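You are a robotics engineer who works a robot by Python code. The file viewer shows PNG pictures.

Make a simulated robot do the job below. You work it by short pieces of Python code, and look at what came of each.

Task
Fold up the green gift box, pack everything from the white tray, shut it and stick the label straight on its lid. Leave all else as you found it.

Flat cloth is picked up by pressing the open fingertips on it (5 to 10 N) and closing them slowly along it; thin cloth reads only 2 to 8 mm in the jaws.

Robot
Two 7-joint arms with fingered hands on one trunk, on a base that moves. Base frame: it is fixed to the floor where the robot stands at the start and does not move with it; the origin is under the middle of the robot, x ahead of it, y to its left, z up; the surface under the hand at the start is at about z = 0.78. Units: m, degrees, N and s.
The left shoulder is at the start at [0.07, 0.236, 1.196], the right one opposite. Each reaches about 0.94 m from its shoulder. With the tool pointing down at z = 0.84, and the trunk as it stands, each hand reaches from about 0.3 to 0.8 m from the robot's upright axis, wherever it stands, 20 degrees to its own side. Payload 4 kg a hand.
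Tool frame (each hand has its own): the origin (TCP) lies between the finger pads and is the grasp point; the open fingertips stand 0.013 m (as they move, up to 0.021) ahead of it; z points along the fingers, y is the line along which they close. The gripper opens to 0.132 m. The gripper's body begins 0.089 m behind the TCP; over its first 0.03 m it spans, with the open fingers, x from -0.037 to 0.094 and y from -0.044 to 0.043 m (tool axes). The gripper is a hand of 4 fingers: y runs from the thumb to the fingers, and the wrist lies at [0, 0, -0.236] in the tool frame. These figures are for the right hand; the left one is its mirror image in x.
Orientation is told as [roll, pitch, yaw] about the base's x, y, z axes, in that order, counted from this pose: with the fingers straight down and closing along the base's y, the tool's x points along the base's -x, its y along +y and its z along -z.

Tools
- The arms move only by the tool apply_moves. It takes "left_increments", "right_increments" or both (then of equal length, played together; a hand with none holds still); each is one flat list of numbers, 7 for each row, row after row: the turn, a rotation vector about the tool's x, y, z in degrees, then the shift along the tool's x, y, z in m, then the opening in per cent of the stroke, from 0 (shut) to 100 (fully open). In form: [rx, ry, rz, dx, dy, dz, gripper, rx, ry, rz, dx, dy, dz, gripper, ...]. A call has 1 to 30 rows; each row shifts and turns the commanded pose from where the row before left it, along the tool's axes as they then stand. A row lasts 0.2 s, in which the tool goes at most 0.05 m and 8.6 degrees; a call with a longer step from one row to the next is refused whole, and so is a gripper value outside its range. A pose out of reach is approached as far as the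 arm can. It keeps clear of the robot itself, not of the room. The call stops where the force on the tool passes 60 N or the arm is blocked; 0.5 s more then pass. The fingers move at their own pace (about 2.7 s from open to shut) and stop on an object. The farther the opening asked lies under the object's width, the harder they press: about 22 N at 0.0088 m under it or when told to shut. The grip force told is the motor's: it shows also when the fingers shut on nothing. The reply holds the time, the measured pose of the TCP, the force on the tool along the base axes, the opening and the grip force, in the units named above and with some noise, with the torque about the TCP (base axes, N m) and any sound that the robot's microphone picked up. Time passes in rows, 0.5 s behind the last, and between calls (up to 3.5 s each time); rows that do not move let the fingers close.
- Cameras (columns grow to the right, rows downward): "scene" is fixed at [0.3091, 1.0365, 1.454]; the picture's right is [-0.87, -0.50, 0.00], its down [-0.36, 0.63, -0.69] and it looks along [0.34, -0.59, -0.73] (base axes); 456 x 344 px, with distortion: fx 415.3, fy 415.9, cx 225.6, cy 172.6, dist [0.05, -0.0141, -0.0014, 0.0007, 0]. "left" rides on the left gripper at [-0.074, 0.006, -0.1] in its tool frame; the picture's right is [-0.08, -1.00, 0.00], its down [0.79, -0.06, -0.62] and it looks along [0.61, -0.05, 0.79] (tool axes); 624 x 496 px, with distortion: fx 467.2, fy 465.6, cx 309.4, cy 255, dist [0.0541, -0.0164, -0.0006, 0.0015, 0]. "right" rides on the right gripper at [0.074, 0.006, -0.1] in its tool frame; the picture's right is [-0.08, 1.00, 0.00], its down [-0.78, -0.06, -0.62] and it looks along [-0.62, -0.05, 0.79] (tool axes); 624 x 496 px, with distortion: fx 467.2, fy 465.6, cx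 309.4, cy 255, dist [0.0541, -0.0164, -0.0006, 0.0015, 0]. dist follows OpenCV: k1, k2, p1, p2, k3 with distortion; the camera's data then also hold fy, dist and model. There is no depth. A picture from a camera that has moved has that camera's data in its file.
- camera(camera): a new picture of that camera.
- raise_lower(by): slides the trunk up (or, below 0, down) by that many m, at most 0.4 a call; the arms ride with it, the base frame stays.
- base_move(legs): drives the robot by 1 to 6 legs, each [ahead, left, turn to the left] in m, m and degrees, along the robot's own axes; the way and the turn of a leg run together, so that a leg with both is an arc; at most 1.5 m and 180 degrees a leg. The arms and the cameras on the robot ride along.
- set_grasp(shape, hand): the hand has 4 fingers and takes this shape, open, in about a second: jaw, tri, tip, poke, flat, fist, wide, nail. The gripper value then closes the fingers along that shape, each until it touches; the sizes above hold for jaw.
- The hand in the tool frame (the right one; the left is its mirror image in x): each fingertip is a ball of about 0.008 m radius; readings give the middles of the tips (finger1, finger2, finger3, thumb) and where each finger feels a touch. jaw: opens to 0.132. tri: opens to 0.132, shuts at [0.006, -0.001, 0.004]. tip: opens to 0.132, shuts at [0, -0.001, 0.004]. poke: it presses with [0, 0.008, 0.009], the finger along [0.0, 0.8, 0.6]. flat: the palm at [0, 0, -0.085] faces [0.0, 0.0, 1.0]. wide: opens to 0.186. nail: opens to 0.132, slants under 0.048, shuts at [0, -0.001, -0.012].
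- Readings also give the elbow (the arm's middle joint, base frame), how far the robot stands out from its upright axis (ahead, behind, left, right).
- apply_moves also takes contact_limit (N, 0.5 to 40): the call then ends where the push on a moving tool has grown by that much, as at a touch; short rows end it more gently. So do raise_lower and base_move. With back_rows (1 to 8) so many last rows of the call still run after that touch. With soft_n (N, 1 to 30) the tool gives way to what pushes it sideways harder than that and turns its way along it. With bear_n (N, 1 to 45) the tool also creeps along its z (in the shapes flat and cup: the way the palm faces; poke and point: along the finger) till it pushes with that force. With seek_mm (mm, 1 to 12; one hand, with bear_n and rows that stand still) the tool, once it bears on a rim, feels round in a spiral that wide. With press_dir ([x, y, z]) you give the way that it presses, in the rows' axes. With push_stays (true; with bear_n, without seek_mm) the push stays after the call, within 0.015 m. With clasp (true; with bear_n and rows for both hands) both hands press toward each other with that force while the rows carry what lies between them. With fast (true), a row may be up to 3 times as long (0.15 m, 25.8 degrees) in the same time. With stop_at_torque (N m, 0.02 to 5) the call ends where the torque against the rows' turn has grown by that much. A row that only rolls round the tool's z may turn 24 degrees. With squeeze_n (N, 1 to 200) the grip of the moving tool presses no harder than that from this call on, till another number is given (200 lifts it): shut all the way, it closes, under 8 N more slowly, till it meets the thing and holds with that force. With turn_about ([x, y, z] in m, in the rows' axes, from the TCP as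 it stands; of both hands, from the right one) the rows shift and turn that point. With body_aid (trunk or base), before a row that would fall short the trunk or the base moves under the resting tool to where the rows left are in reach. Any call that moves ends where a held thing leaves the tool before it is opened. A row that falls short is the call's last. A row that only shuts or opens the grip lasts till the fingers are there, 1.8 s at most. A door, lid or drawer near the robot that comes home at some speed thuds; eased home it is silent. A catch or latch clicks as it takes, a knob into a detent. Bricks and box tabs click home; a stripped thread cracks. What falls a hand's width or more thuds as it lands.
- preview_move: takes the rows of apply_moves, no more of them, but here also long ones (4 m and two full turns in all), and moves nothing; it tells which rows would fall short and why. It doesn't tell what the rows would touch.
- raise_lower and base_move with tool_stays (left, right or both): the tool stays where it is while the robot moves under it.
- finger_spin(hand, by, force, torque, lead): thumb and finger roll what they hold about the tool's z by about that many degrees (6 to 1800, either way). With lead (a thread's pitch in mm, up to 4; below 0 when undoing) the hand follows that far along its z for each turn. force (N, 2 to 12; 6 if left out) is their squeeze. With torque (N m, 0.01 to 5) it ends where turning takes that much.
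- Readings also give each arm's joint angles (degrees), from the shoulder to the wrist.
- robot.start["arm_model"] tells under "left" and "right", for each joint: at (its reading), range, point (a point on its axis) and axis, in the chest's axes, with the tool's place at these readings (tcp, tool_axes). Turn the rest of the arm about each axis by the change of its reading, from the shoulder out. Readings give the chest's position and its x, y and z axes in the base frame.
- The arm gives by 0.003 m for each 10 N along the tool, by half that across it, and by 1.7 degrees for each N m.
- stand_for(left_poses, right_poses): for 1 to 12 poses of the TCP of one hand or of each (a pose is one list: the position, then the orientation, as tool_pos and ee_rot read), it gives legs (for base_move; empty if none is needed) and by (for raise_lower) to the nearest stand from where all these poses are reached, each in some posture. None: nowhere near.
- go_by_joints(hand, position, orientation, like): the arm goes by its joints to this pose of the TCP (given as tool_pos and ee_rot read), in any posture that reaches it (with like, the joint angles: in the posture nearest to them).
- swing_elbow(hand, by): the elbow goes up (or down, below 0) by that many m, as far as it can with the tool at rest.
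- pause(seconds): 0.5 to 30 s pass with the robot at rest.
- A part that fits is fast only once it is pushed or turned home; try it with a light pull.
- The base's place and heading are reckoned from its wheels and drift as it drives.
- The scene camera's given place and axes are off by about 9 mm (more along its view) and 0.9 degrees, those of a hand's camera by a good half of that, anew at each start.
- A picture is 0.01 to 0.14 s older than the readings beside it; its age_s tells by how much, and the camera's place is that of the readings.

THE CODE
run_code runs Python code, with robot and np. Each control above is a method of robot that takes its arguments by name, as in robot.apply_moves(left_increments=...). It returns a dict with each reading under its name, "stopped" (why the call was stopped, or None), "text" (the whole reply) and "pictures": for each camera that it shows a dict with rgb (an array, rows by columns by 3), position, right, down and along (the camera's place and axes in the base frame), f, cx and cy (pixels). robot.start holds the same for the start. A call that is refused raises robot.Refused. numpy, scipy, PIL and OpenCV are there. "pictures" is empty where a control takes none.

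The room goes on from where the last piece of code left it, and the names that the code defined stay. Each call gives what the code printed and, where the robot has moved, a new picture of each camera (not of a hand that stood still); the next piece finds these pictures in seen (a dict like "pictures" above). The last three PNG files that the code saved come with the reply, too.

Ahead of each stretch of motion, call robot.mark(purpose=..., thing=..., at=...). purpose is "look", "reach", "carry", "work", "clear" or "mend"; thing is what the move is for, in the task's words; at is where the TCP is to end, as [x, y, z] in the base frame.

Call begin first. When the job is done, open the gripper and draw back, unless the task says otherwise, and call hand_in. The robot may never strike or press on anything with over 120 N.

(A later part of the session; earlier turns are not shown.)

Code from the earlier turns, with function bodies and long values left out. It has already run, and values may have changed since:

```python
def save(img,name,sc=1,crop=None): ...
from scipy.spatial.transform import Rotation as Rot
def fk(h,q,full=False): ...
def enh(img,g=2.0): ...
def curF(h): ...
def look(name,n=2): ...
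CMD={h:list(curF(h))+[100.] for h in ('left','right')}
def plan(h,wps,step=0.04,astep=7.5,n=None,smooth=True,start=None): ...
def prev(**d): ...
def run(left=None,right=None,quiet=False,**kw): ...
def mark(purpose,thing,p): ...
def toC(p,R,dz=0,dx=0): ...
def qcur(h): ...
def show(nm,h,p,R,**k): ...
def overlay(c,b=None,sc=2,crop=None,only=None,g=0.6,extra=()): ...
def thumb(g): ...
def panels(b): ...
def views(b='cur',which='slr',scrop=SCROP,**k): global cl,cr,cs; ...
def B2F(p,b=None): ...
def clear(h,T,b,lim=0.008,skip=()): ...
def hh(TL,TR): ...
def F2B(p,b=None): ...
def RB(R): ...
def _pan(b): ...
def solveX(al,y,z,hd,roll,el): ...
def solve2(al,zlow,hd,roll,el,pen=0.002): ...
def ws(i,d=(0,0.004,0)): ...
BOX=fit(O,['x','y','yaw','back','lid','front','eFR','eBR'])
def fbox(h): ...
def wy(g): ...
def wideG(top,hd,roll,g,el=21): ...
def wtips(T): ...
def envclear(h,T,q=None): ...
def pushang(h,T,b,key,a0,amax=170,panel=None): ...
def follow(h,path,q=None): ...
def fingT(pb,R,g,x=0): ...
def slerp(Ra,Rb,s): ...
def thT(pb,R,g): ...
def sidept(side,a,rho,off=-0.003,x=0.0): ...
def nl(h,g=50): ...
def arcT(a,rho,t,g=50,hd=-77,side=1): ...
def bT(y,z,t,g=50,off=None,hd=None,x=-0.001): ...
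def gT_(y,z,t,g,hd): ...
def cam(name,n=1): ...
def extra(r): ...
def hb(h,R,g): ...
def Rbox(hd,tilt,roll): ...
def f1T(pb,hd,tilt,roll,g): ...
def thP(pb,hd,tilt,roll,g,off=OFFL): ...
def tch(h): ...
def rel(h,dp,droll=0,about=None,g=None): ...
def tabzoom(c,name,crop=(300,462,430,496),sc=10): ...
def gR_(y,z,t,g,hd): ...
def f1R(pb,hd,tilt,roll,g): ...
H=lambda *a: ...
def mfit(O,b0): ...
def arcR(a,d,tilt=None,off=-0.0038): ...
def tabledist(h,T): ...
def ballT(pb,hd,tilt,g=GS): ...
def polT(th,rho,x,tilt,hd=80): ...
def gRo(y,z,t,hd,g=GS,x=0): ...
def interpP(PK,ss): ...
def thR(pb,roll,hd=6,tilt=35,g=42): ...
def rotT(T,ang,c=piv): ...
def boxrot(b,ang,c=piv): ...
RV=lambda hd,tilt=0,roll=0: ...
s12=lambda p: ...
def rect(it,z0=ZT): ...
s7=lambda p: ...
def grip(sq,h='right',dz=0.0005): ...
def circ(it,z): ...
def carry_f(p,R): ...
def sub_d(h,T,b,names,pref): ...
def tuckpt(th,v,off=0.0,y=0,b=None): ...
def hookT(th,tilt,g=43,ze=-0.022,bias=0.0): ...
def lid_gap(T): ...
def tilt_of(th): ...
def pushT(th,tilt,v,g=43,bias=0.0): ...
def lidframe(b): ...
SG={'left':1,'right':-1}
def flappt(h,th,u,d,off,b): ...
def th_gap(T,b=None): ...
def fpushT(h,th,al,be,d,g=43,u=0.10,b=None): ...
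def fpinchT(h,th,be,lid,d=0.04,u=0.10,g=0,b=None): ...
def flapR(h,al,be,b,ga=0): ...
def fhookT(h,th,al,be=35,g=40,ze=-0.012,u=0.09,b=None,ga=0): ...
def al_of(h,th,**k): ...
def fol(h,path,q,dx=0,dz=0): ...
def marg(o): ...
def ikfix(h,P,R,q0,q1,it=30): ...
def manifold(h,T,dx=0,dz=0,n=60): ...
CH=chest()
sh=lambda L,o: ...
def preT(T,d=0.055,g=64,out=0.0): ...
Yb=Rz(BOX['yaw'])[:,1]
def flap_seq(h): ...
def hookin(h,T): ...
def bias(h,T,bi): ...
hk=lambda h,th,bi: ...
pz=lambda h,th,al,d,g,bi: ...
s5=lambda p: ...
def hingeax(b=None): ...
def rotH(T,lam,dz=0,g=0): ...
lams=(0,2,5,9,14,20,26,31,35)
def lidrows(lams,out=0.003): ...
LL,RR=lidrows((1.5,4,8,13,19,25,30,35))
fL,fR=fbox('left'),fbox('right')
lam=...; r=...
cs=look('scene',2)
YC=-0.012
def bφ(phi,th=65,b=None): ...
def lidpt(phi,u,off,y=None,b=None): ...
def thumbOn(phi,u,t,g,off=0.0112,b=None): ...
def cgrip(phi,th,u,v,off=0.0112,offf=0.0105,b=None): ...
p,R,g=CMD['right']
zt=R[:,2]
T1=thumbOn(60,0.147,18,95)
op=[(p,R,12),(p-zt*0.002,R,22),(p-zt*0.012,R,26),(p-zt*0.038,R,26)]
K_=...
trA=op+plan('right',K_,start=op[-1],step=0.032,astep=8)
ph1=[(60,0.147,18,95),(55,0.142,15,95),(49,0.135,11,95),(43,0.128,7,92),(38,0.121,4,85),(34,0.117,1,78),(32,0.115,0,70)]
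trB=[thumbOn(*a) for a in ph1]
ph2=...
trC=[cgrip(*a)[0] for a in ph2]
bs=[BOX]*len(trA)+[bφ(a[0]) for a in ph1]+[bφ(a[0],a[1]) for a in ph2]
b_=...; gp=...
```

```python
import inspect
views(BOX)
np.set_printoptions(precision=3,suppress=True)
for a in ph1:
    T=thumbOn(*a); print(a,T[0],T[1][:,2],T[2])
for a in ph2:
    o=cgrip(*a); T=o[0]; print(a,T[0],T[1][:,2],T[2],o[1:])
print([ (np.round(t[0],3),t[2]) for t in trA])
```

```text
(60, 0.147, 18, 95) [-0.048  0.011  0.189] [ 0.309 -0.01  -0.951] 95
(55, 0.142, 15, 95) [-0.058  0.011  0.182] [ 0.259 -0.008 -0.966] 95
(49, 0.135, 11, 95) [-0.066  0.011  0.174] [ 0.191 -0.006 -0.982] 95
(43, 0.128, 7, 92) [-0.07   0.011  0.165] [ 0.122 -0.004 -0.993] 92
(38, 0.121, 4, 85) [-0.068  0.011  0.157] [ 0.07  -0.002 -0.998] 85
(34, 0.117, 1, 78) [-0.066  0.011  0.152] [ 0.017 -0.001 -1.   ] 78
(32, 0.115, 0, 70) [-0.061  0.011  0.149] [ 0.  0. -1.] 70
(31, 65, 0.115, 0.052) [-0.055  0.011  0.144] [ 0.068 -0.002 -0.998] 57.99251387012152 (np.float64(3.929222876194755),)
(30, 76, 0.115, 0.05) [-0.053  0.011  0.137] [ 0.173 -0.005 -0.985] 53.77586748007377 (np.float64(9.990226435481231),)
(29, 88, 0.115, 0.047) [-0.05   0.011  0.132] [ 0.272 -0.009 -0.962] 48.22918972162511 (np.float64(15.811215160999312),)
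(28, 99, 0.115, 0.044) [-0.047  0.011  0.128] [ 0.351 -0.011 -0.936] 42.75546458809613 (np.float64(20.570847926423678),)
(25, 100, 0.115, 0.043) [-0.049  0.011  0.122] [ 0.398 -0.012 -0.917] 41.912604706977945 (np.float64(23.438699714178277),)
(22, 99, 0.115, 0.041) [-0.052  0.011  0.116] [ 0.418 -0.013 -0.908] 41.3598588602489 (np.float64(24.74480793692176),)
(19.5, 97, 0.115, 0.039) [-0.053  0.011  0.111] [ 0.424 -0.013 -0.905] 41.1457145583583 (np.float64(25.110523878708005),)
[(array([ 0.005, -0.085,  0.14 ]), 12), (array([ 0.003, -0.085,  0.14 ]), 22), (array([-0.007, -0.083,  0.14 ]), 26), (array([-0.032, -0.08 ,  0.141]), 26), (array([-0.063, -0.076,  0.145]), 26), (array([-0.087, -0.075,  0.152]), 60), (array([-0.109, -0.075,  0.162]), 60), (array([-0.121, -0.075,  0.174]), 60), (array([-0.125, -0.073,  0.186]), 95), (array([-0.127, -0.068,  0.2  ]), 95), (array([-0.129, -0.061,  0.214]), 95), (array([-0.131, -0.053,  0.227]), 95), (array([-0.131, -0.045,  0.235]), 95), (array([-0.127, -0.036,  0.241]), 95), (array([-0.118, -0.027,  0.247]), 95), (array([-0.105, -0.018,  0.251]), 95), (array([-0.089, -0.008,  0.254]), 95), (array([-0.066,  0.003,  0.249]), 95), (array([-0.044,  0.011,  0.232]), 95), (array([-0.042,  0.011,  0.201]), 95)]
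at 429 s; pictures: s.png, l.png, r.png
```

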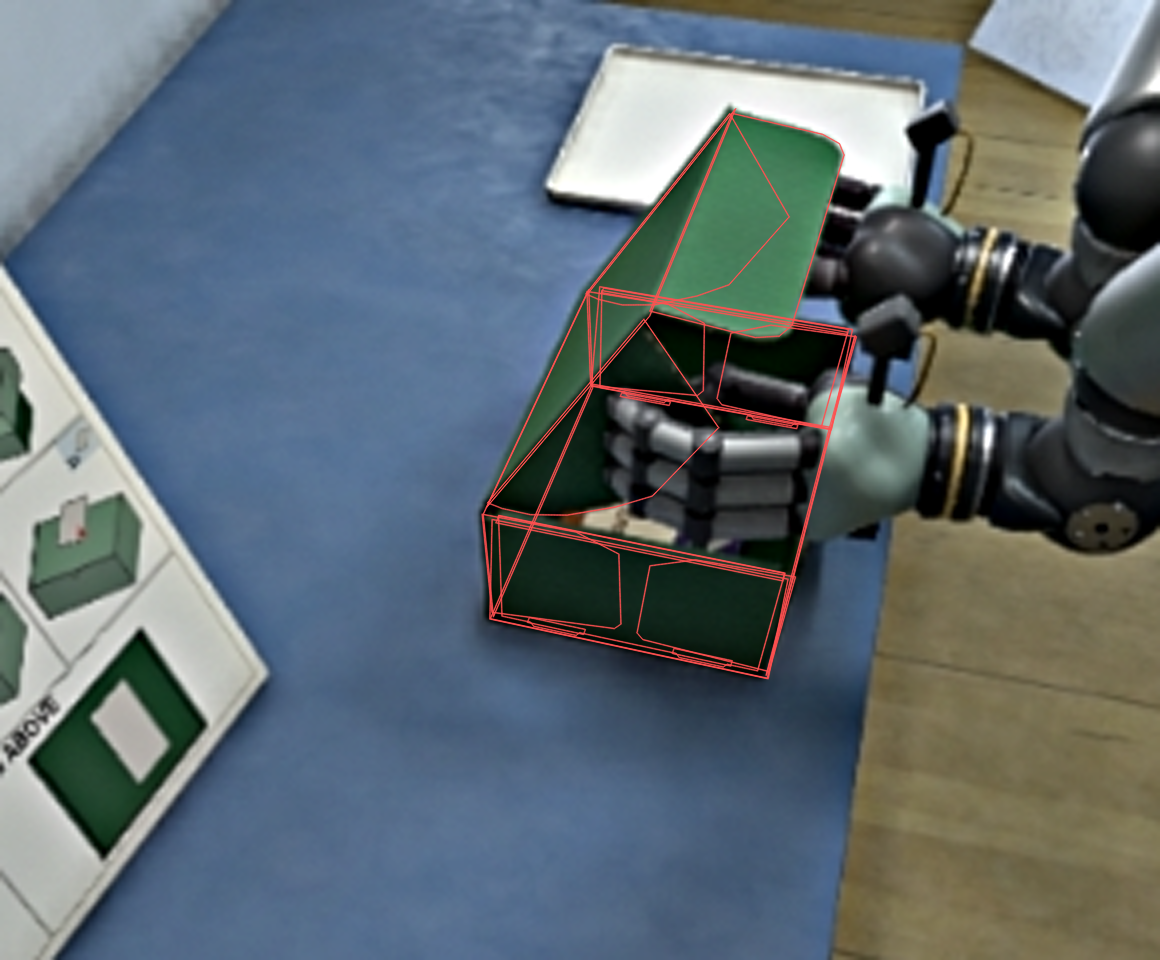

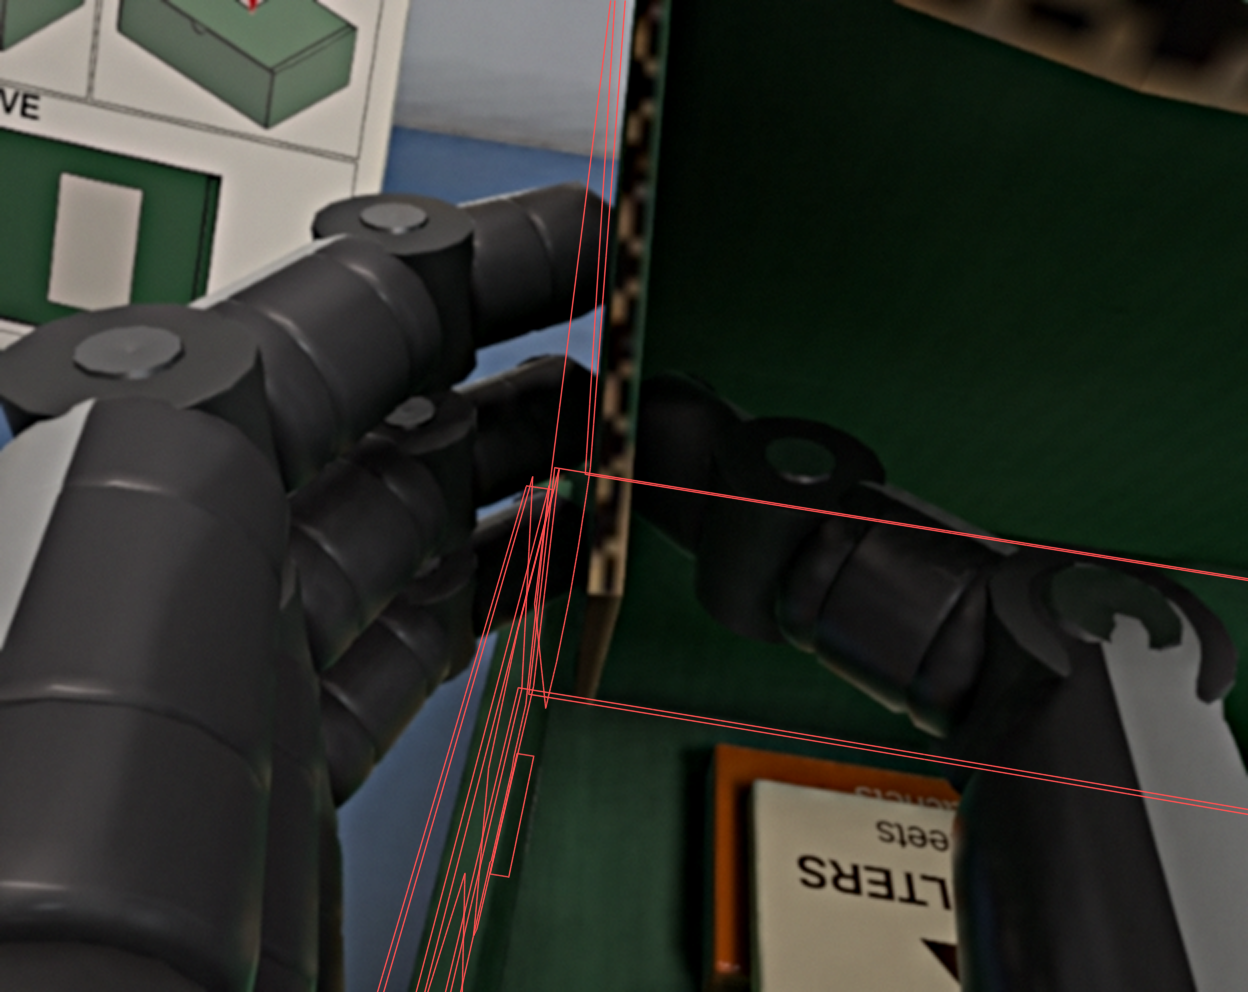

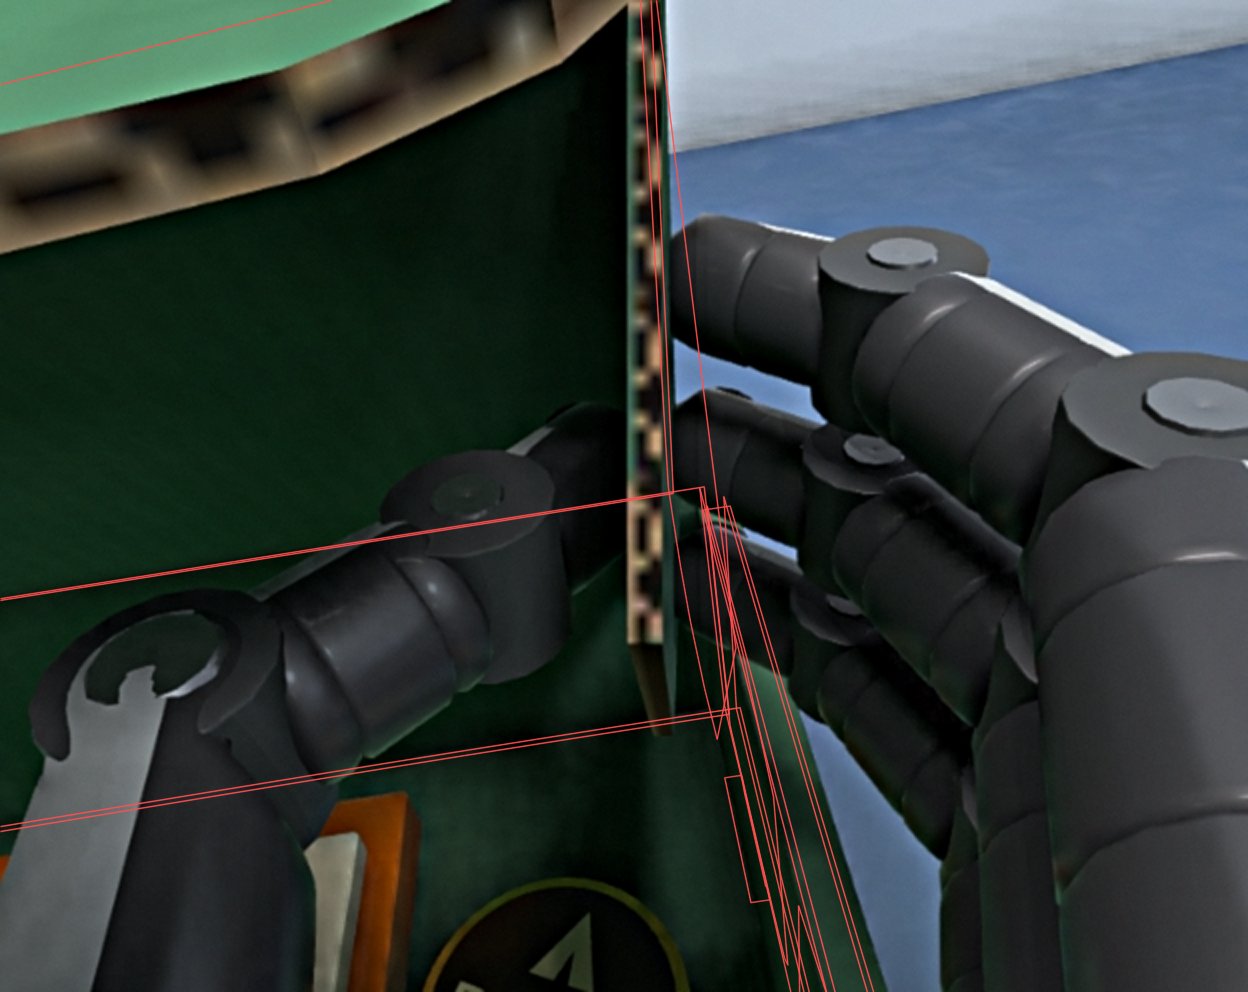

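```python
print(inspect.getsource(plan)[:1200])
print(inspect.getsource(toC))
pn=panels(BOX)
for k in ['lid','tuck','dR','dL']:
    print(k); print(np.round([F2B(p) for p in pn[k]],3))
show('cur','right',*curF('right'))
T=thumbOn(*ph1[0]); show('B0','right',T[0],T[1])
T=thumbOn(*ph1[-1]); show('B-1','right',T[0],T[1])
T=cgrip(*ph2[-1])[0]; show('C-1','right',T[0],T[1])
print(qcur('right'), fk('right',qcur('right'),True)[2]@CH[1].T+CH[0])
print(thumbOn(*ph1[0])[1])
```

```text
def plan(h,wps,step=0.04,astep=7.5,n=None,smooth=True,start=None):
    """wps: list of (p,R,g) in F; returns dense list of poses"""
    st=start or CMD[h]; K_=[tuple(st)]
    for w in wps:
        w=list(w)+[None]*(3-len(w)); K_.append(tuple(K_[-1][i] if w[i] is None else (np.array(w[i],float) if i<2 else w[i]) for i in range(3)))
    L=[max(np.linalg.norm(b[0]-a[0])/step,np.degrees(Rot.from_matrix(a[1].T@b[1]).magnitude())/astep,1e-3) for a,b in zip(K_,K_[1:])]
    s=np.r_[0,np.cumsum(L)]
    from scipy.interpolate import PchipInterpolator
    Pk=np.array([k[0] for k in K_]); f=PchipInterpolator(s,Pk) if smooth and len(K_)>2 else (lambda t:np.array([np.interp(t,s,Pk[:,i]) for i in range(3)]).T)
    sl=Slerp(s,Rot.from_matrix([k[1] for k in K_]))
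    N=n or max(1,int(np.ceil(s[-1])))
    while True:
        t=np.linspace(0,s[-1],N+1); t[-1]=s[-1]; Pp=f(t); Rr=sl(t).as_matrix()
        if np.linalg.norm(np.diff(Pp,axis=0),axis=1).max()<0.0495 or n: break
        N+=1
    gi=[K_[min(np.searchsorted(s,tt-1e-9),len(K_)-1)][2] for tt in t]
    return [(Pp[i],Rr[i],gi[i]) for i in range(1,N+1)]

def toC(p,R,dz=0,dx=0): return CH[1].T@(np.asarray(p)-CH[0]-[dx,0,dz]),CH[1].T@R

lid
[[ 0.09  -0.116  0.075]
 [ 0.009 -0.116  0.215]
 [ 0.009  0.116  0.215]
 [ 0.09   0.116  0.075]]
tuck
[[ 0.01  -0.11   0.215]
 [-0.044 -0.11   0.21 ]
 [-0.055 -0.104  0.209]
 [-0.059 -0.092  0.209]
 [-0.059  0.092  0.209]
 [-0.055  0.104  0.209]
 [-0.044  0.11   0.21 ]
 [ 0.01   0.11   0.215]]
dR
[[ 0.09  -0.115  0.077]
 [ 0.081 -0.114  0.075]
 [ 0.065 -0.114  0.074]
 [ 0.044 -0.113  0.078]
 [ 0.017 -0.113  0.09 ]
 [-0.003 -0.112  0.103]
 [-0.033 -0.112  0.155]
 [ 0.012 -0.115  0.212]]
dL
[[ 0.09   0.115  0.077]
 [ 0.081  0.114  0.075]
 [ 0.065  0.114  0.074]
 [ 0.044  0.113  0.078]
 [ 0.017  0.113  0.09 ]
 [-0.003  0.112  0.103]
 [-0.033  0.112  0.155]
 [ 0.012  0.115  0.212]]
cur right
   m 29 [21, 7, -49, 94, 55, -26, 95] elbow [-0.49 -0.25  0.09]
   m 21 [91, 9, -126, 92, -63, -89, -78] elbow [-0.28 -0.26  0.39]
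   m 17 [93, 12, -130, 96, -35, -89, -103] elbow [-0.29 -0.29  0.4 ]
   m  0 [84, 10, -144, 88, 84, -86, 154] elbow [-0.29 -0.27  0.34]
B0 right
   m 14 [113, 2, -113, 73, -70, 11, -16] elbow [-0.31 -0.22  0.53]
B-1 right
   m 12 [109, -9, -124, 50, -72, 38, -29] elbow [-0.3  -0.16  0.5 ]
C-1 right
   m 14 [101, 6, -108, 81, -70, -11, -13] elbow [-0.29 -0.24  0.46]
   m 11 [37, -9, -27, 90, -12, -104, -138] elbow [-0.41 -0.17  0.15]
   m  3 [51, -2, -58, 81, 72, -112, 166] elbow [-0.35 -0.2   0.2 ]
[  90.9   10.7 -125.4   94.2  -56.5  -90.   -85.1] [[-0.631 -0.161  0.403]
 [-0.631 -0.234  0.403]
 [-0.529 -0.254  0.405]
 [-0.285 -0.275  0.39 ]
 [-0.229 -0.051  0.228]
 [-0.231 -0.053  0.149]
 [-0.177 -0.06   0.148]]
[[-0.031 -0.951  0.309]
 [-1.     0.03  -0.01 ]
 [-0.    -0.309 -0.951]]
at 429 s; pictures: none, as the robot has not moved
```

```python
p0,Rc0=curF('right')
# decompose the current orientation
from scipy.optimize import least_squares
s=least_squares(lambda a:Rot.from_matrix(RB(Rbox(*a)).T@Rc0).as_rotvec(),[-5,88,-90]); print(s.x,s.cost)
s2=least_squares(lambda a:Rot.from_matrix(RB(Rbox(*a)).T@Rc0).as_rotvec(),[-5,88,90]); print(s2.x,s2.cost)
hd0,t0,r0=(s.x if abs(s.x[0])<30 else s2.x)
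def KF(x,y,z,hd,t,r,g): return (np.array([x,y,z]),RB(Rbox(hd,t,r)),g)
TB0=thumbOn(*ph1[0])
TL=tuple(CMD['left'])
def chk(h,path,b=BOX,lim=0.015,other=None,q=None):
    Q=follow(h,path,q)
    for i,(T,(q,e,a)) in enumerate(zip(path,Q)):
        o='' if other is None else (hh(other,T) if h=='right' else hh(T,other))
        print(i,T[0].round(3),'g%.0f'%T[2],q.round(0).astype(int).tolist(),'e%.0f'%(e*1000),clear(h,T,b,lim),o)
    return Q
rel=[(CMD['right'][0],CMD['right'][1],12),(CMD['right'][0]+[-0.002,0,0],CMD['right'][1],22)]
wp=[KF(-0.012,-0.083,0.141,hd0,t0-2,r0,26),
    KF(-0.045,-0.079,0.146,hd0,76,r0,26),
    KF(-0.078,-0.073,0.158,-3,60,r0*0.88,26),
    KF(-0.103,-0.062,0.182,0,45,r0*0.65,26),
    KF(-0.112,-0.045,0.212,0,33,r0*0.38,45),
    KF(-0.098,-0.022,0.236,0,24,r0*0.14,80),
    KF(-0.066,0.000,0.238,0,19,0,95),
    (TB0[0]+[0.004,0,0.035],TB0[1],95),
    (TB0[0]+[0.006,0,0.012],TB0[1],95)]
trA=rel+plan('right',wp,step=0.028,astep=7.8,start=rel[-1])
Q=chk('right',trA,other=TL)
prev(right=trA);
```

```text
[ -5.732  88.267 -86.959] 2.3323434592814835e-16
[ -5.732  88.267 -86.959] 2.039880746212932e-21
0 [ 0.005 -0.085  0.14 ] g12 [91, 10, -127, 94, -55, -89, -85] e0 ['lid:f1tip 13i', 'dR:f3tip -2o'] wrist-wrist 73
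1 [ 0.003 -0.085  0.14 ] g22 [91, 11, -126, 94, -55, -90, -86] e0 ['dR:f3tip 4o'] wrist-wrist 73
2 [-0.023 -0.082  0.142] g26 [87, 17, -115, 101, -59, -91, -93] e0 ['dR:f3tip 5o'] wrist-wrist 74
3 [-0.046 -0.079  0.146] g26 [77, 24, -98, 107, -62, -91, -106] e0 ['dR:f1tip 7o'] wrist-wrist 84
4 [-0.061 -0.077  0.15 ] g26 [65, 28, -80, 112, -62, -90, -118] e0 ['dR:f1tip 13o'] palm-thprox 91
5 [-0.073 -0.074  0.155] g26 [50, 26, -58, 115, -61, -91, -134] e0 [] palm-thprox 91
6 [-0.083 -0.072  0.161] g26 [36, 17, -39, 117, -60, -94, -149] e0 [] palm-thprox 92
7 [-0.092 -0.068  0.168] g26 [29, 7, -27, 118, -59, -99, -159] e0 [] palm-thprox 96
8 [-0.1   -0.065  0.176] g26 [25, -5, -17, 118, -61, -105, -165] e0 [] palm-thprox 101
9 [-0.104 -0.061  0.185] g45 [25, -14, -11, 117, -62, -110, -167] e0 ['tuck:thtip 14i'] palm-thmid 103
10 [-0.108 -0.056  0.193] g45 [26, -15, -12, 116, -53, -114, -168] e0 ['tuck:thtip 10i'] palm-thtip 106
11 [-0.111 -0.052  0.202] g45 [29, -11, -17, 116, -36, -115, -171] e3 ['tuck:thtip 11o'] palm-thtip 108
12 [-0.112 -0.046  0.21 ] g45 [32, -9, -21, 114, -22, -115, -172] e12 ['tuck:thtip 14o'] palm-thtip 110
13 [-0.111 -0.04   0.219] g80 [36, -7, -26, 112, -9, -115, -172] e23 [] palm-thtip 112
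14 [-0.107 -0.033  0.228] g80 [41, -6, -28, 109, -1, -115, -170] e33 [] wrist-f3dist 110
15 [-0.1   -0.025  0.235] g80 [43, -9, -27, 104, 0, -115, -165] e40 [] wrist-f3dist 101
16 [-0.088 -0.014  0.237] g95 [46, -11, -25, 99, 0, -115, -159] e41 [] palm-f3tip 87
17 [-0.068 -0.001  0.238] g95 [50, -14, -23, 90, 0, -115, -152] e35 [] palm-f3tip 63
18 [-0.045  0.01   0.226] g95 [52, -15, -22, 83, 0, -115, -152] e18 [] palm-f3tip 44
19 [-0.042  0.011  0.201] g95 [49, -14, -23, 82, 0, -115, -152] e7 ['lid:thdist 12o', 'tuck:thdist 12o'] palm-f3tip 36
20 rows: right hand would fall short: row 13, 14, 15, 16, 17, 18 (row 13: joint 6, 7 at its end (1 is at the shoulder); short by 0.009 m and 6.0 degrees; another posture of the arm reaches the last pose; with body_aid the robot looks for a place from which the rows are in reach)
right fingertips at the last pose, as now bent (base frame): [[0.563, 0.214, 0.976], [0.558, 0.237, 0.976], [0.554, 0.259, 0.977], [0.572, 0.24, 0.986]]
at 429 s; pictures: scene
```

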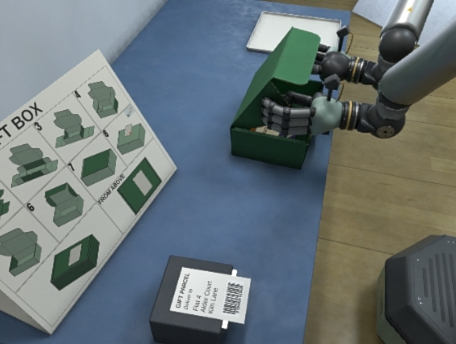

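```python
wp=[KF(-0.006,-0.084,0.139,hd0,t0-6,r0,26),
    KF(-0.024,-0.081,0.135,hd0,68,r0,26),
    KF(-0.048,-0.077,0.134,-3,53,r0*0.97,26),
    KF(-0.078,-0.070,0.146,0,38,r0*0.88,26),
    KF(-0.104,-0.058,0.178,0,26,r0*0.66,26),
    KF(-0.112,-0.042,0.214,0,20,r0*0.40,30),
    KF(-0.098,-0.022,0.238,0,18,r0*0.16,70),
    KF(-0.066,0.000,0.240,0,18,0,95),
    (TB0[0]+[0.004,0,0.035],TB0[1],95),
    (TB0[0]+[0.006,0,0.012],TB0[1],95)]
trA=rel+plan('right',wp,step=0.028,astep=7.8,start=rel[-1])
Q=chk('right',trA,other=TL)
prev(right=trA);
```

```text
0 [ 0.005 -0.085  0.14 ] g12 [91, 10, -127, 94, -55, -89, -85] e0 ['lid:f1tip 13i', 'dR:f3tip -2o'] wrist-wrist 73
1 [ 0.003 -0.085  0.14 ] g22 [91, 11, -126, 94, -55, -90, -86] e0 ['dR:f3tip 4o'] wrist-wrist 73
2 [-0.008 -0.084  0.139] g26 [90, 16, -118, 99, -58, -85, -91] e0 ['dR:f3tip 6o'] wrist-wrist 75
3 [-0.018 -0.082  0.136] g26 [86, 20, -107, 102, -63, -80, -97] e0 ['dR:f2tip 6o'] wrist-wrist 82
4 [-0.028 -0.08   0.135] g26 [80, 23, -94, 103, -72, -76, -100] e0 ['dR:f2tip 5o'] thprox-thprox 92
5 [-0.04  -0.078  0.134] g26 [82, 23, -91, 104, -80, -66, -94] e0 ['dR:f1tip 6o'] thprox-thprox 93
6 [-0.054 -0.076  0.135] g26 [91, 22, -99, 105, -79, -51, -87] e0 ['dR:f1tip 5o'] palm-thprox 93
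7 [-0.069 -0.072  0.141] g26 [98, 22, -102, 106, -76, -38, -83] e0 ['dR:f1tip 10o'] palm-thprox 91
8 [-0.082 -0.069  0.149] g26 [101, 22, -102, 106, -77, -29, -80] e0 [] palm-thprox 91
9 [-0.092 -0.065  0.159] g26 [105, 21, -103, 105, -77, -21, -72] e0 [] palm-thprox 92
10 [-0.101 -0.061  0.171] g26 [108, 20, -103, 104, -77, -14, -66] e0 [] palm-thprox 96
11 [-0.106 -0.056  0.183] g30 [111, 19, -104, 102, -76, -8, -60] e0 [] palm-thmid 102
12 [-0.109 -0.051  0.195] g30 [113, 17, -105, 101, -76, -3, -52] e0 [] palm-thdist 106
13 [-0.112 -0.046  0.207] g30 [116, 16, -106, 99, -75, 2, -45] e0 ['tuck:thtip 15o'] palm-thtip 107
14 [-0.112 -0.04   0.218] g70 [118, 15, -107, 97, -75, 6, -39] e0 ['tuck:thtip 12o'] palm-thtip 103
15 [-0.108 -0.033  0.229] g70 [119, 13, -108, 94, -74, 9, -32] e0 [] palm-thtip 111
16 [-0.101 -0.025  0.237] g70 [120, 11, -109, 91, -74, 11, -26] e0 [] palm-f3tip 106
17 [-0.089 -0.014  0.239] g95 [120, 9, -110, 86, -73, 13, -19] e0 [] palm-f3tip 92
18 [-0.068 -0.001  0.24 ] g95 [120, 5, -111, 79, -72, 15, -15] e0 [] palm-f3tip 66
19 [-0.046  0.01   0.227] g95 [118, 1, -114, 72, -71, 16, -17] e0 [] palm-f3tip 45
20 [-0.042  0.011  0.201] g95 [115, 1, -115, 72, -69, 14, -16] e0 ['lid:thdist 12o', 'tuck:thdist 12o'] palm-f3tip 36
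21 rows: every row is in reach
right fingertips at the last pose, as now bent (base frame): [[0.562, 0.214, 0.976], [0.558, 0.237, 0.976], [0.554, 0.259, 0.977], [0.571, 0.24, 0.986]]
at 429 s; pictures: scene
```

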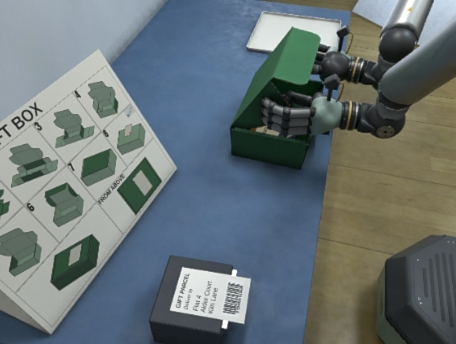

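```python
for k in ['sR','mR','iR','front','back']:
    if k in pn: print(k, np.round([F2B(p) for p in pn[k]],4).tolist())
print(list(pn.keys()))
for phi in (66,60,55,50,45):
    print(phi,np.round([F2B(p)[[0,2]] for p in panels(bφ(phi))['dR']],4).tolist())
def lagg(path,g0,rate=7.4):
    out=[];g=g0
    for T in path:
        g=g+np.clip(T[2]-g,-rate,rate); out.append((T[0],T[1],g))
    return out
cs=look('scene',6); save(enh(cs['rgb']) if False else cs['rgb'],'s0.png',6,(215,60,335,175))
cr=look('right',4); save(cr['rgb'],'r0.png',4,(270,200,430,440))
cl=look('left',4); save(cl['rgb'],'l0.png',4,(200,200,360,440))
```

```text
sR [[-0.0835, -0.1255, -0.001], [-0.0835, -0.1269, 0.0765], [0.0835, -0.1269, 0.0765], [0.0835, -0.1255, -0.001]]
mR [[-0.081, -0.1278, 0.0755], [-0.081, -0.1215, 0.0756], [0.081, -0.1215, 0.0756], [0.081, -0.1278, 0.0755]]
iR [[-0.081, -0.1226, 0.0766], [-0.0767, -0.1226, 0.0011], [-0.059, -0.1226, 0.0011], [-0.057, -0.1226, -0.0016], [-0.031, -0.1226, -0.0016], [-0.029, -0.1226, 0.0011], [0.029, -0.1226, 0.0011], [0.031, -0.1226, -0.0016], [0.057, -0.1226, -0.0016], [0.059, -0.1226, 0.0011], [0.0767, -0.1226, 0.0011], [0.081, -0.1226, 0.0766]]
front [[-0.082, -0.1232, -0.0009], [-0.086, -0.1232, 0.0746], [-0.086, -0.012, 0.0746], [-0.0856, -0.0, 0.068], [-0.086, 0.012, 0.0746], [-0.086, 0.1232, 0.0746], [-0.082, 0.1232, -0.0009]]
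back [[0.082, -0.1232, -0.0009], [0.09, -0.1232, 0.0752], [0.09, 0.1232, 0.0752], [0.082, 0.1232, -0.0009]]
['base', 'Tbase', 'front', 'Tfront', 'back', 'Tback', 'lid', 'Tlid', 'tuck', 'Ttuck', 'eFL', 'TeFL', 'eBL', 'TeBL', 'sL', 'TsL', 'mL', 'TmL', 'iL', 'TiL', 'dL', 'TdL', 'slotL1', 'TslotL1', 'slotL-1', 'TslotL-1', 'eFR', 'TeFR', 'eBR', 'TeBR', 'sR', 'TsR', 'mR', 'TmR', 'iR', 'TiR', 'dR', 'TdR', 'slotR1', 'TslotR1', 'slotR-1', 'TslotR-1']
66 [[0.0901, 0.0771], [0.0813, 0.0758], [0.0648, 0.0768], [0.0443, 0.0834], [0.0187, 0.0982], [0.0007, 0.1122], [-0.0238, 0.1672], [0.0266, 0.2199]]
60 [[0.0899, 0.077], [0.0813, 0.0748], [0.0648, 0.074], [0.0437, 0.0785], [0.0167, 0.0905], [-0.0027, 0.1025], [-0.0328, 0.1547], [0.0118, 0.2124]]
55 [[0.0898, 0.0769], [0.0813, 0.0739], [0.065, 0.0717], [0.0436, 0.0744], [0.0156, 0.084], [-0.0047, 0.0942], [-0.0393, 0.1436], [0.0001, 0.2049]]
50 [[0.0896, 0.0768], [0.0815, 0.0731], [0.0653, 0.0695], [0.0438, 0.0702], [0.0152, 0.0774], [-0.006, 0.0858], [-0.0448, 0.132], [-0.0109, 0.1965]]
45 [[0.0895, 0.0767], [0.0817, 0.0723], [0.0659, 0.0673], [0.0444, 0.0661], [0.0152, 0.0707], [-0.0066, 0.0773], [-0.0492, 0.12], [-0.0211, 0.1872]]
at 429 s; pictures: s0.png, r0.png, l0.png
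```

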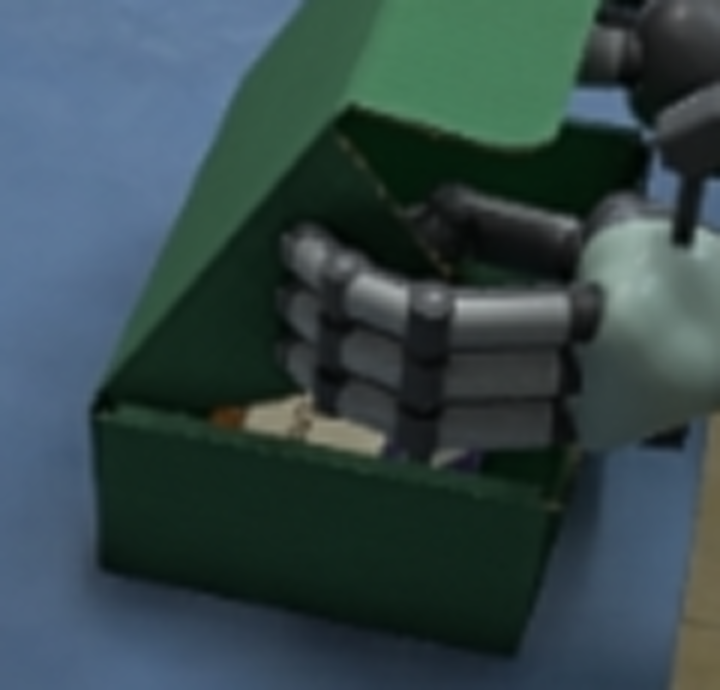

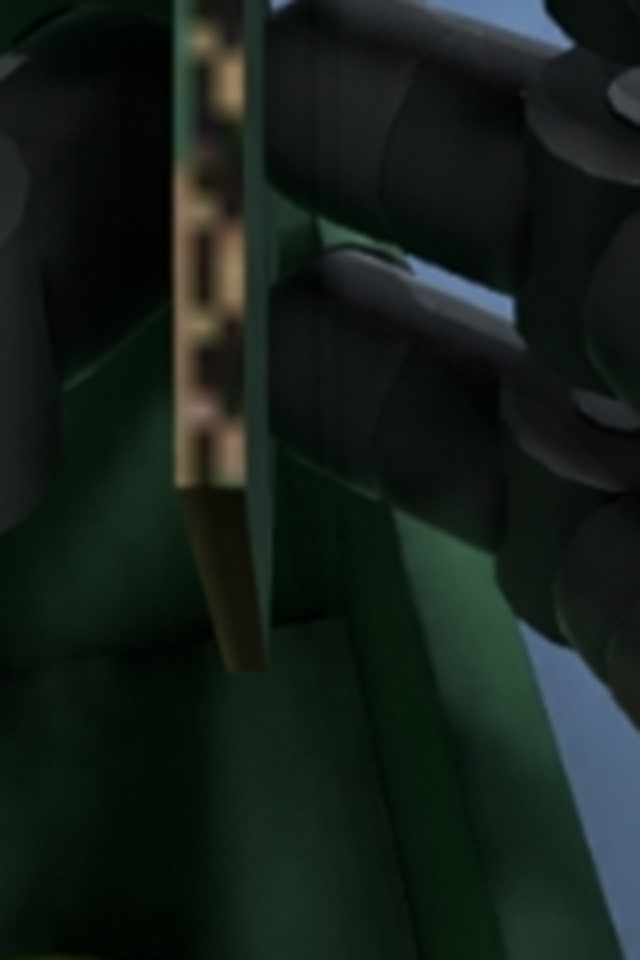

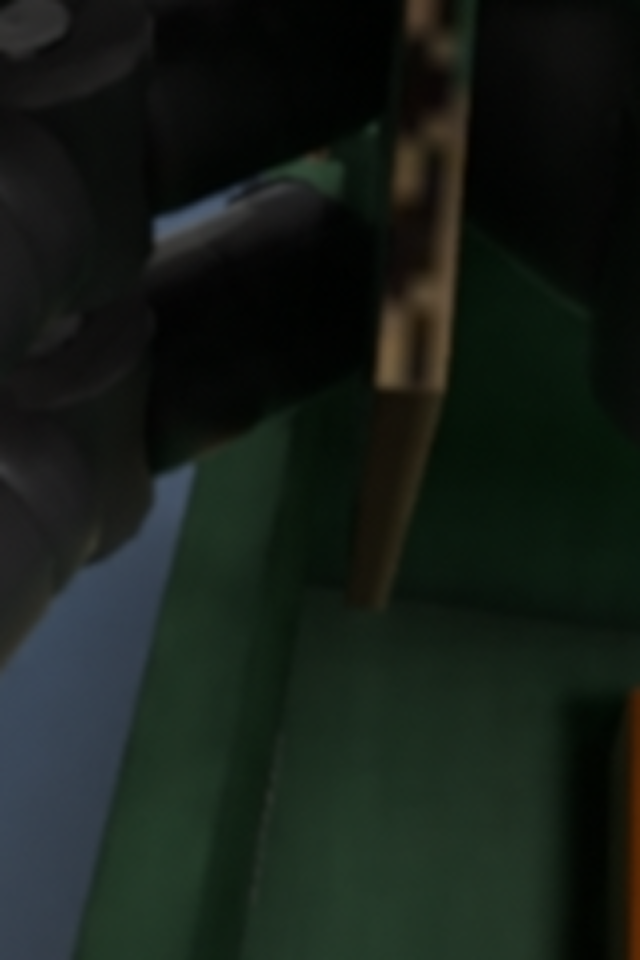

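```python
TL0=tuple(CMD['left']); TR0=tuple(CMD['right'])
def tipdown(T,lam,fr=0.15):
    p=rotH(T,lam)[0]; R=rotH(T,lam*fr)[1]; return (p,R,T[2])
print(rotH(TR0,7)[0],TR0[0])
dL_=[tipdown(TL0,l) for l in (1.5,3.5,5.5,7)]; dR_=[tipdown(TR0,l) for l in (1.5,3.5,5.5,7)]
b53=bφ(53)
print(dL_[-1][0],dR_[-1][0],clear('left',dL_[-1],b53,0.02),clear('right',dR_[-1],b53,0.02))
def mkA(Ts,phi=53,u=0.140,t=14):
    TB=thumbOn(phi,u,t,95); x,y,z=Ts[0]
    wp=[KF(x-0.012,y+0.001,z-0.001,hd0,t0-6,r0,26),
        KF(x-0.031,y+0.004,z-0.003,hd0,68,r0,26),
        KF(x-0.056,y+0.008,z-0.003,-3,53,r0*0.97,26),
        KF(-0.092,-0.070,0.138,0,38,r0*0.88,26),
        KF(-0.121,-0.058,0.166,0,26,r0*0.66,26),
        KF(-0.130,-0.042,0.200,0,19,r0*0.40,45),
        KF(-0.118,-0.022,0.226,0,15,r0*0.16,95),
        KF(-0.088,0.000,0.232,0,t,0,95),
        (TB[0]+[0.003,0,0.036],TB[1],95),
        (TB[0]+[0.006,0,0.014],TB[1],95)]
    return plan('right',wp,step=0.026,astep=7.8,start=(Ts[0],Ts[1],26)),TB
trA,TB=mkA(dR_[-1])
Q=chk('right',lagg(trA,26),b53,other=dL_[-1],q=follow('right',dR_)[-1][0])
print(TB[0])
pv=prev(right=dR_+trA)
```

```text
[-0.002 -0.085  0.13 ] [ 0.005 -0.085  0.14 ]
[0.004 0.129 0.13 ] [-0.002 -0.085  0.13 ] ['front:sidebox 11o', 'lid:f1tip 10i', 'eFL:palm 17o', 'sL:f3prox 17o', 'mL:f3prox 17o', 'iL:f3prox 17i', 'dL:f3tip -8o'] ['front:sidebox 11o', 'lid:f1tip 10i', 'eFR:palm 17i', 'sR:f3prox 17o', 'mR:f3prox 17o', 'iR:f3prox 17i', 'dR:f2tip -9o']
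0 [-0.015 -0.084  0.129] g26 [88, 15, -119, 99, -57, -88, -91] e0 ['dR:f3tip 6o'] wrist-wrist 75
1 [-0.025 -0.082  0.128] g26 [85, 20, -108, 102, -61, -83, -97] e0 ['dR:f3tip 6o'] wrist-wrist 83
2 [-0.035 -0.08   0.127] g26 [77, 24, -93, 104, -69, -80, -103] e0 ['dR:f2tip 5o'] thprox-thprox 92
3 [-0.047 -0.078  0.127] g26 [65, 24, -72, 105, -82, -79, -109] e0 ['dR:f2tip 6o'] thprox-thprox 94
4 [-0.061 -0.076  0.127] g26 [37, 12, -33, 107, -79, -91, -147] e0 ['dR:f1tip 5o'] palm-thprox 93
5 [-0.078 -0.073  0.131] g26 [27, -6, -12, 108, -79, -102, -170] e0 ['dR:f1tip 9o'] palm-thprox 92
6 [-0.093 -0.07   0.138] g26 [26, -23, 3, 107, -84, -114, -172] e6 [] palm-thprox 91
7 [-0.105 -0.066  0.146] g26 [26, -23, 3, 108, -78, -115, -172] e20 [] palm-thprox 92
8 [-0.115 -0.062  0.156] g26 [26, -23, 2, 109, -68, -115, -172] e23 [] palm-thprox 95
9 [-0.121 -0.058  0.167] g33 [28, -23, 1, 109, -58, -115, -172] e29 [] palm-thmid 99
10 [-0.126 -0.053  0.178] g41 [29, -23, -3, 109, -49, -115, -172] e35 ['tuck:thtip 13o'] palm-thdist 101
11 [-0.129 -0.048  0.189] g45 [31, -23, -6, 108, -39, -115, -172] e50 ['tuck:thtip 11o'] palm-thtip 101
12 [-0.13  -0.042  0.2  ] g45 [34, -22, -10, 108, -29, -115, -172] e63 ['tuck:thtip 15o'] palm-thtip 104
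13 [-0.128 -0.036  0.21 ] g52 [38, -16, -16, 106, -15, -115, -172] e66 [] palm-thtip 106
14 [-0.124 -0.029  0.22 ] g60 [42, -12, -22, 103, -2, -115, -172] e69 [] wrist-f3tip 109
15 [-0.117 -0.021  0.227] g67 [45, -13, -22, 100, 0, -115, -165] e70 [] wrist-f3tip 101
16 [-0.101 -0.008  0.231] g75 [47, -15, -22, 95, 0, -115, -158] e63 [] palm-f3tip 85
17 [-0.081  0.003  0.231] g82 [50, -16, -21, 88, 0, -115, -152] e50 [] palm-f3tip 67
18 [-0.059  0.011  0.217] g89 [51, -16, -21, 82, 0, -115, -152] e31 [] palm-f3tip 49
19 [-0.055  0.011  0.193] g95 [49, -15, -21, 82, 0, -115, -152] e19 ['lid:thtip 14o'] palm-f3tip 38
[-0.061  0.011  0.179]
24 rows: every row is in reach
right fingertips at the last pose, as now bent (base frame): [[0.55, 0.211, 0.969], [0.546, 0.233, 0.969], [0.541, 0.256, 0.97], [0.559, 0.237, 0.978]]
at 429 s; pictures: scene
```

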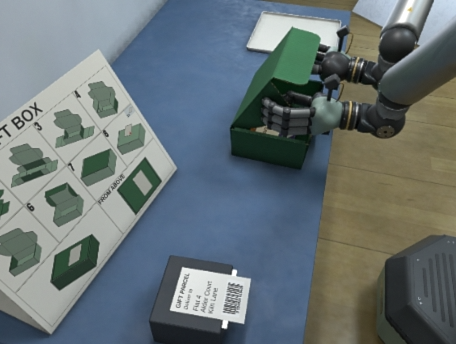

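```python
def mkA(Ts,phi=53,u=0.140,t=14):
    TB=thumbOn(phi,u,t,95); x,y,z=Ts[0]
    wp=[KF(x-0.007,y+0.001,z-0.002,hd0,t0-9,r0,26),
        KF(x-0.020,y+0.003,z-0.005,hd0,65,r0,26),
        KF(x-0.044,y+0.007,z-0.006,-3,50,r0*0.97,26),
        KF(-0.085,-0.071,0.134,0,36,r0*0.88,26),
        KF(-0.120,-0.058,0.163,0,25,r0*0.66,26),
        KF(-0.133,-0.042,0.200,0,18,r0*0.40,45),
        KF(-0.120,-0.022,0.226,0,15,r0*0.16,95),
        KF(-0.088,0.000,0.232,0,t,0,95),
        (TB[0]+[0.003,0,0.036],TB[1],95),
        (TB[0]+[0.006,0,0.014],TB[1],95)]
    return plan('right',wp,step=0.026,astep=7.8,start=(Ts[0],Ts[1],26)),TB
trA,TB=mkA(dR_[-1])
Q=chk('right',lagg(trA,26),b53,other=dL_[-1],q=follow('right',dR_)[-1][0])
pv=prev(right=dR_+trA)
```

```text
0 [-0.007 -0.084  0.128] g26 [90, 14, -121, 97, -56, -85, -90] e0 ['tuck:palm 13i', 'dR:f3tip 6o'] wrist-wrist 75
1 [-0.013 -0.083  0.127] g26 [88, 18, -113, 100, -60, -79, -95] e0 ['tuck:palm 6i', 'dR:f3tip 5o'] wrist-wrist 83
2 [-0.021 -0.082  0.125] g26 [84, 21, -102, 101, -67, -74, -98] e0 ['tuck:palm 2o', 'dR:f3tip 6o'] thprox-thprox 92
3 [-0.031 -0.08   0.124] g26 [82, 23, -94, 102, -74, -67, -98] e0 ['tuck:palm 5o', 'dR:f2tip 5o'] thprox-thprox 92
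4 [-0.044 -0.078  0.124] g26 [87, 23, -96, 103, -77, -55, -93] e0 ['tuck:thprox 10i', 'dR:f2tip 5o'] thprox-thprox 94
5 [-0.062 -0.075  0.126] g26 [93, 22, -100, 105, -77, -43, -87] e0 ['tuck:thprox 10i', 'dR:f1tip 5o'] palm-thprox 94
6 [-0.083 -0.072  0.133] g26 [97, 23, -99, 106, -78, -33, -84] e0 ['tuck:thprox 12i', 'dR:f1tip 12o'] palm-thprox 93
7 [-0.098 -0.068  0.141] g26 [103, 21, -104, 106, -76, -24, -74] e0 ['tuck:thmid 14i'] palm-thprox 92
8 [-0.111 -0.063  0.151] g26 [106, 20, -105, 106, -76, -17, -67] e0 [] palm-thprox 94
9 [-0.12  -0.058  0.163] g26 [109, 20, -105, 106, -76, -10, -61] e0 [] palm-thprox 98
10 [-0.126 -0.053  0.174] g33 [112, 18, -106, 105, -75, -5, -53] e0 [] palm-thmid 102
11 [-0.131 -0.048  0.187] g41 [114, 17, -107, 103, -75, 0, -46] e0 ['tuck:thtip 15o'] palm-thtip 102
12 [-0.133 -0.043  0.199] g45 [116, 16, -107, 101, -74, 5, -40] e0 [] palm-thtip 103
13 [-0.131 -0.037  0.21 ] g52 [118, 15, -108, 99, -74, 8, -33] e0 [] palm-thtip 105
14 [-0.126 -0.029  0.22 ] g60 [120, 13, -109, 96, -74, 12, -27] e0 [] wrist-f3tip 108
15 [-0.119 -0.021  0.227] g67 [120, 11, -110, 92, -73, 15, -21] e0 [] wrist-f3tip 101
16 [-0.103 -0.008  0.231] g75 [120, 7, -111, 86, -73, 17, -16] e0 [] palm-f3tip 86
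17 [-0.081  0.003  0.231] g82 [120, 4, -113, 78, -72, 20, -14] e0 [] palm-f3tip 67
18 [-0.059  0.011  0.217] g89 [118, 0, -115, 71, -70, 21, -17] e0 [] palm-f3tip 49
19 [-0.055  0.011  0.193] g95 [115, 0, -116, 71, -69, 19, -17] e0 ['lid:thtip 14o'] palm-f3tip 38
24 rows: every row is in reach
right fingertips at the last pose, as now bent (base frame): [[0.55, 0.211, 0.969], [0.545, 0.234, 0.969], [0.541, 0.256, 0.97], [0.559, 0.237, 0.978]]
at 429 s; pictures: scene
```

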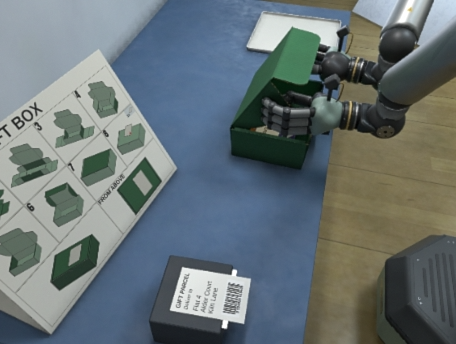

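```python
mark('work','gift box lid',dR_[-1][0])
r=run(left=dL_,right=dR_,squeeze_n=10,contact_limit=14)
BOX_prev=dict(BOX)
views(bφ(53),'slr')
```

```text
left p [0.005 0.127 0.132] err [ 0.001 -0.002  0.001] 0.3deg F [0.7 3.  3. ] w 0.008 gf 10.0 q [100, 10, -146, 101, -30, -88, -92]
right p [-0.002 -0.084  0.132] err [-0.     0.001  0.002] 0.6deg F [-0.4 -3.8  1.2] w 0.0078 gf 10.6 q [89, 10, -126, 94, -56, -93, -84]
t 429.8 stopped None ['left_touch: [[-0.0226, 0.0057, 0.0049], [-0.0001, 0.0052, 0.0057], [0.0229, 0.0063, 0.006], [0.0005, 0.0026, -0.0014]]', 'right_touch: [[0.0238, 0.0062, 0.0059], [-0.0003, 0.0055, 0.0053], [-0.0229, 0.0049, 0.0046], [-0.0009, 0.003, -0.0001]]', "left joints allow a turn about the tool's z of: [130.0, -270.0]", "right joints allow a turn about the tool's z of: [320.0, -110.0]"]
at 430 s; pictures: scene, right, left, s.png, l.png, r.png
```

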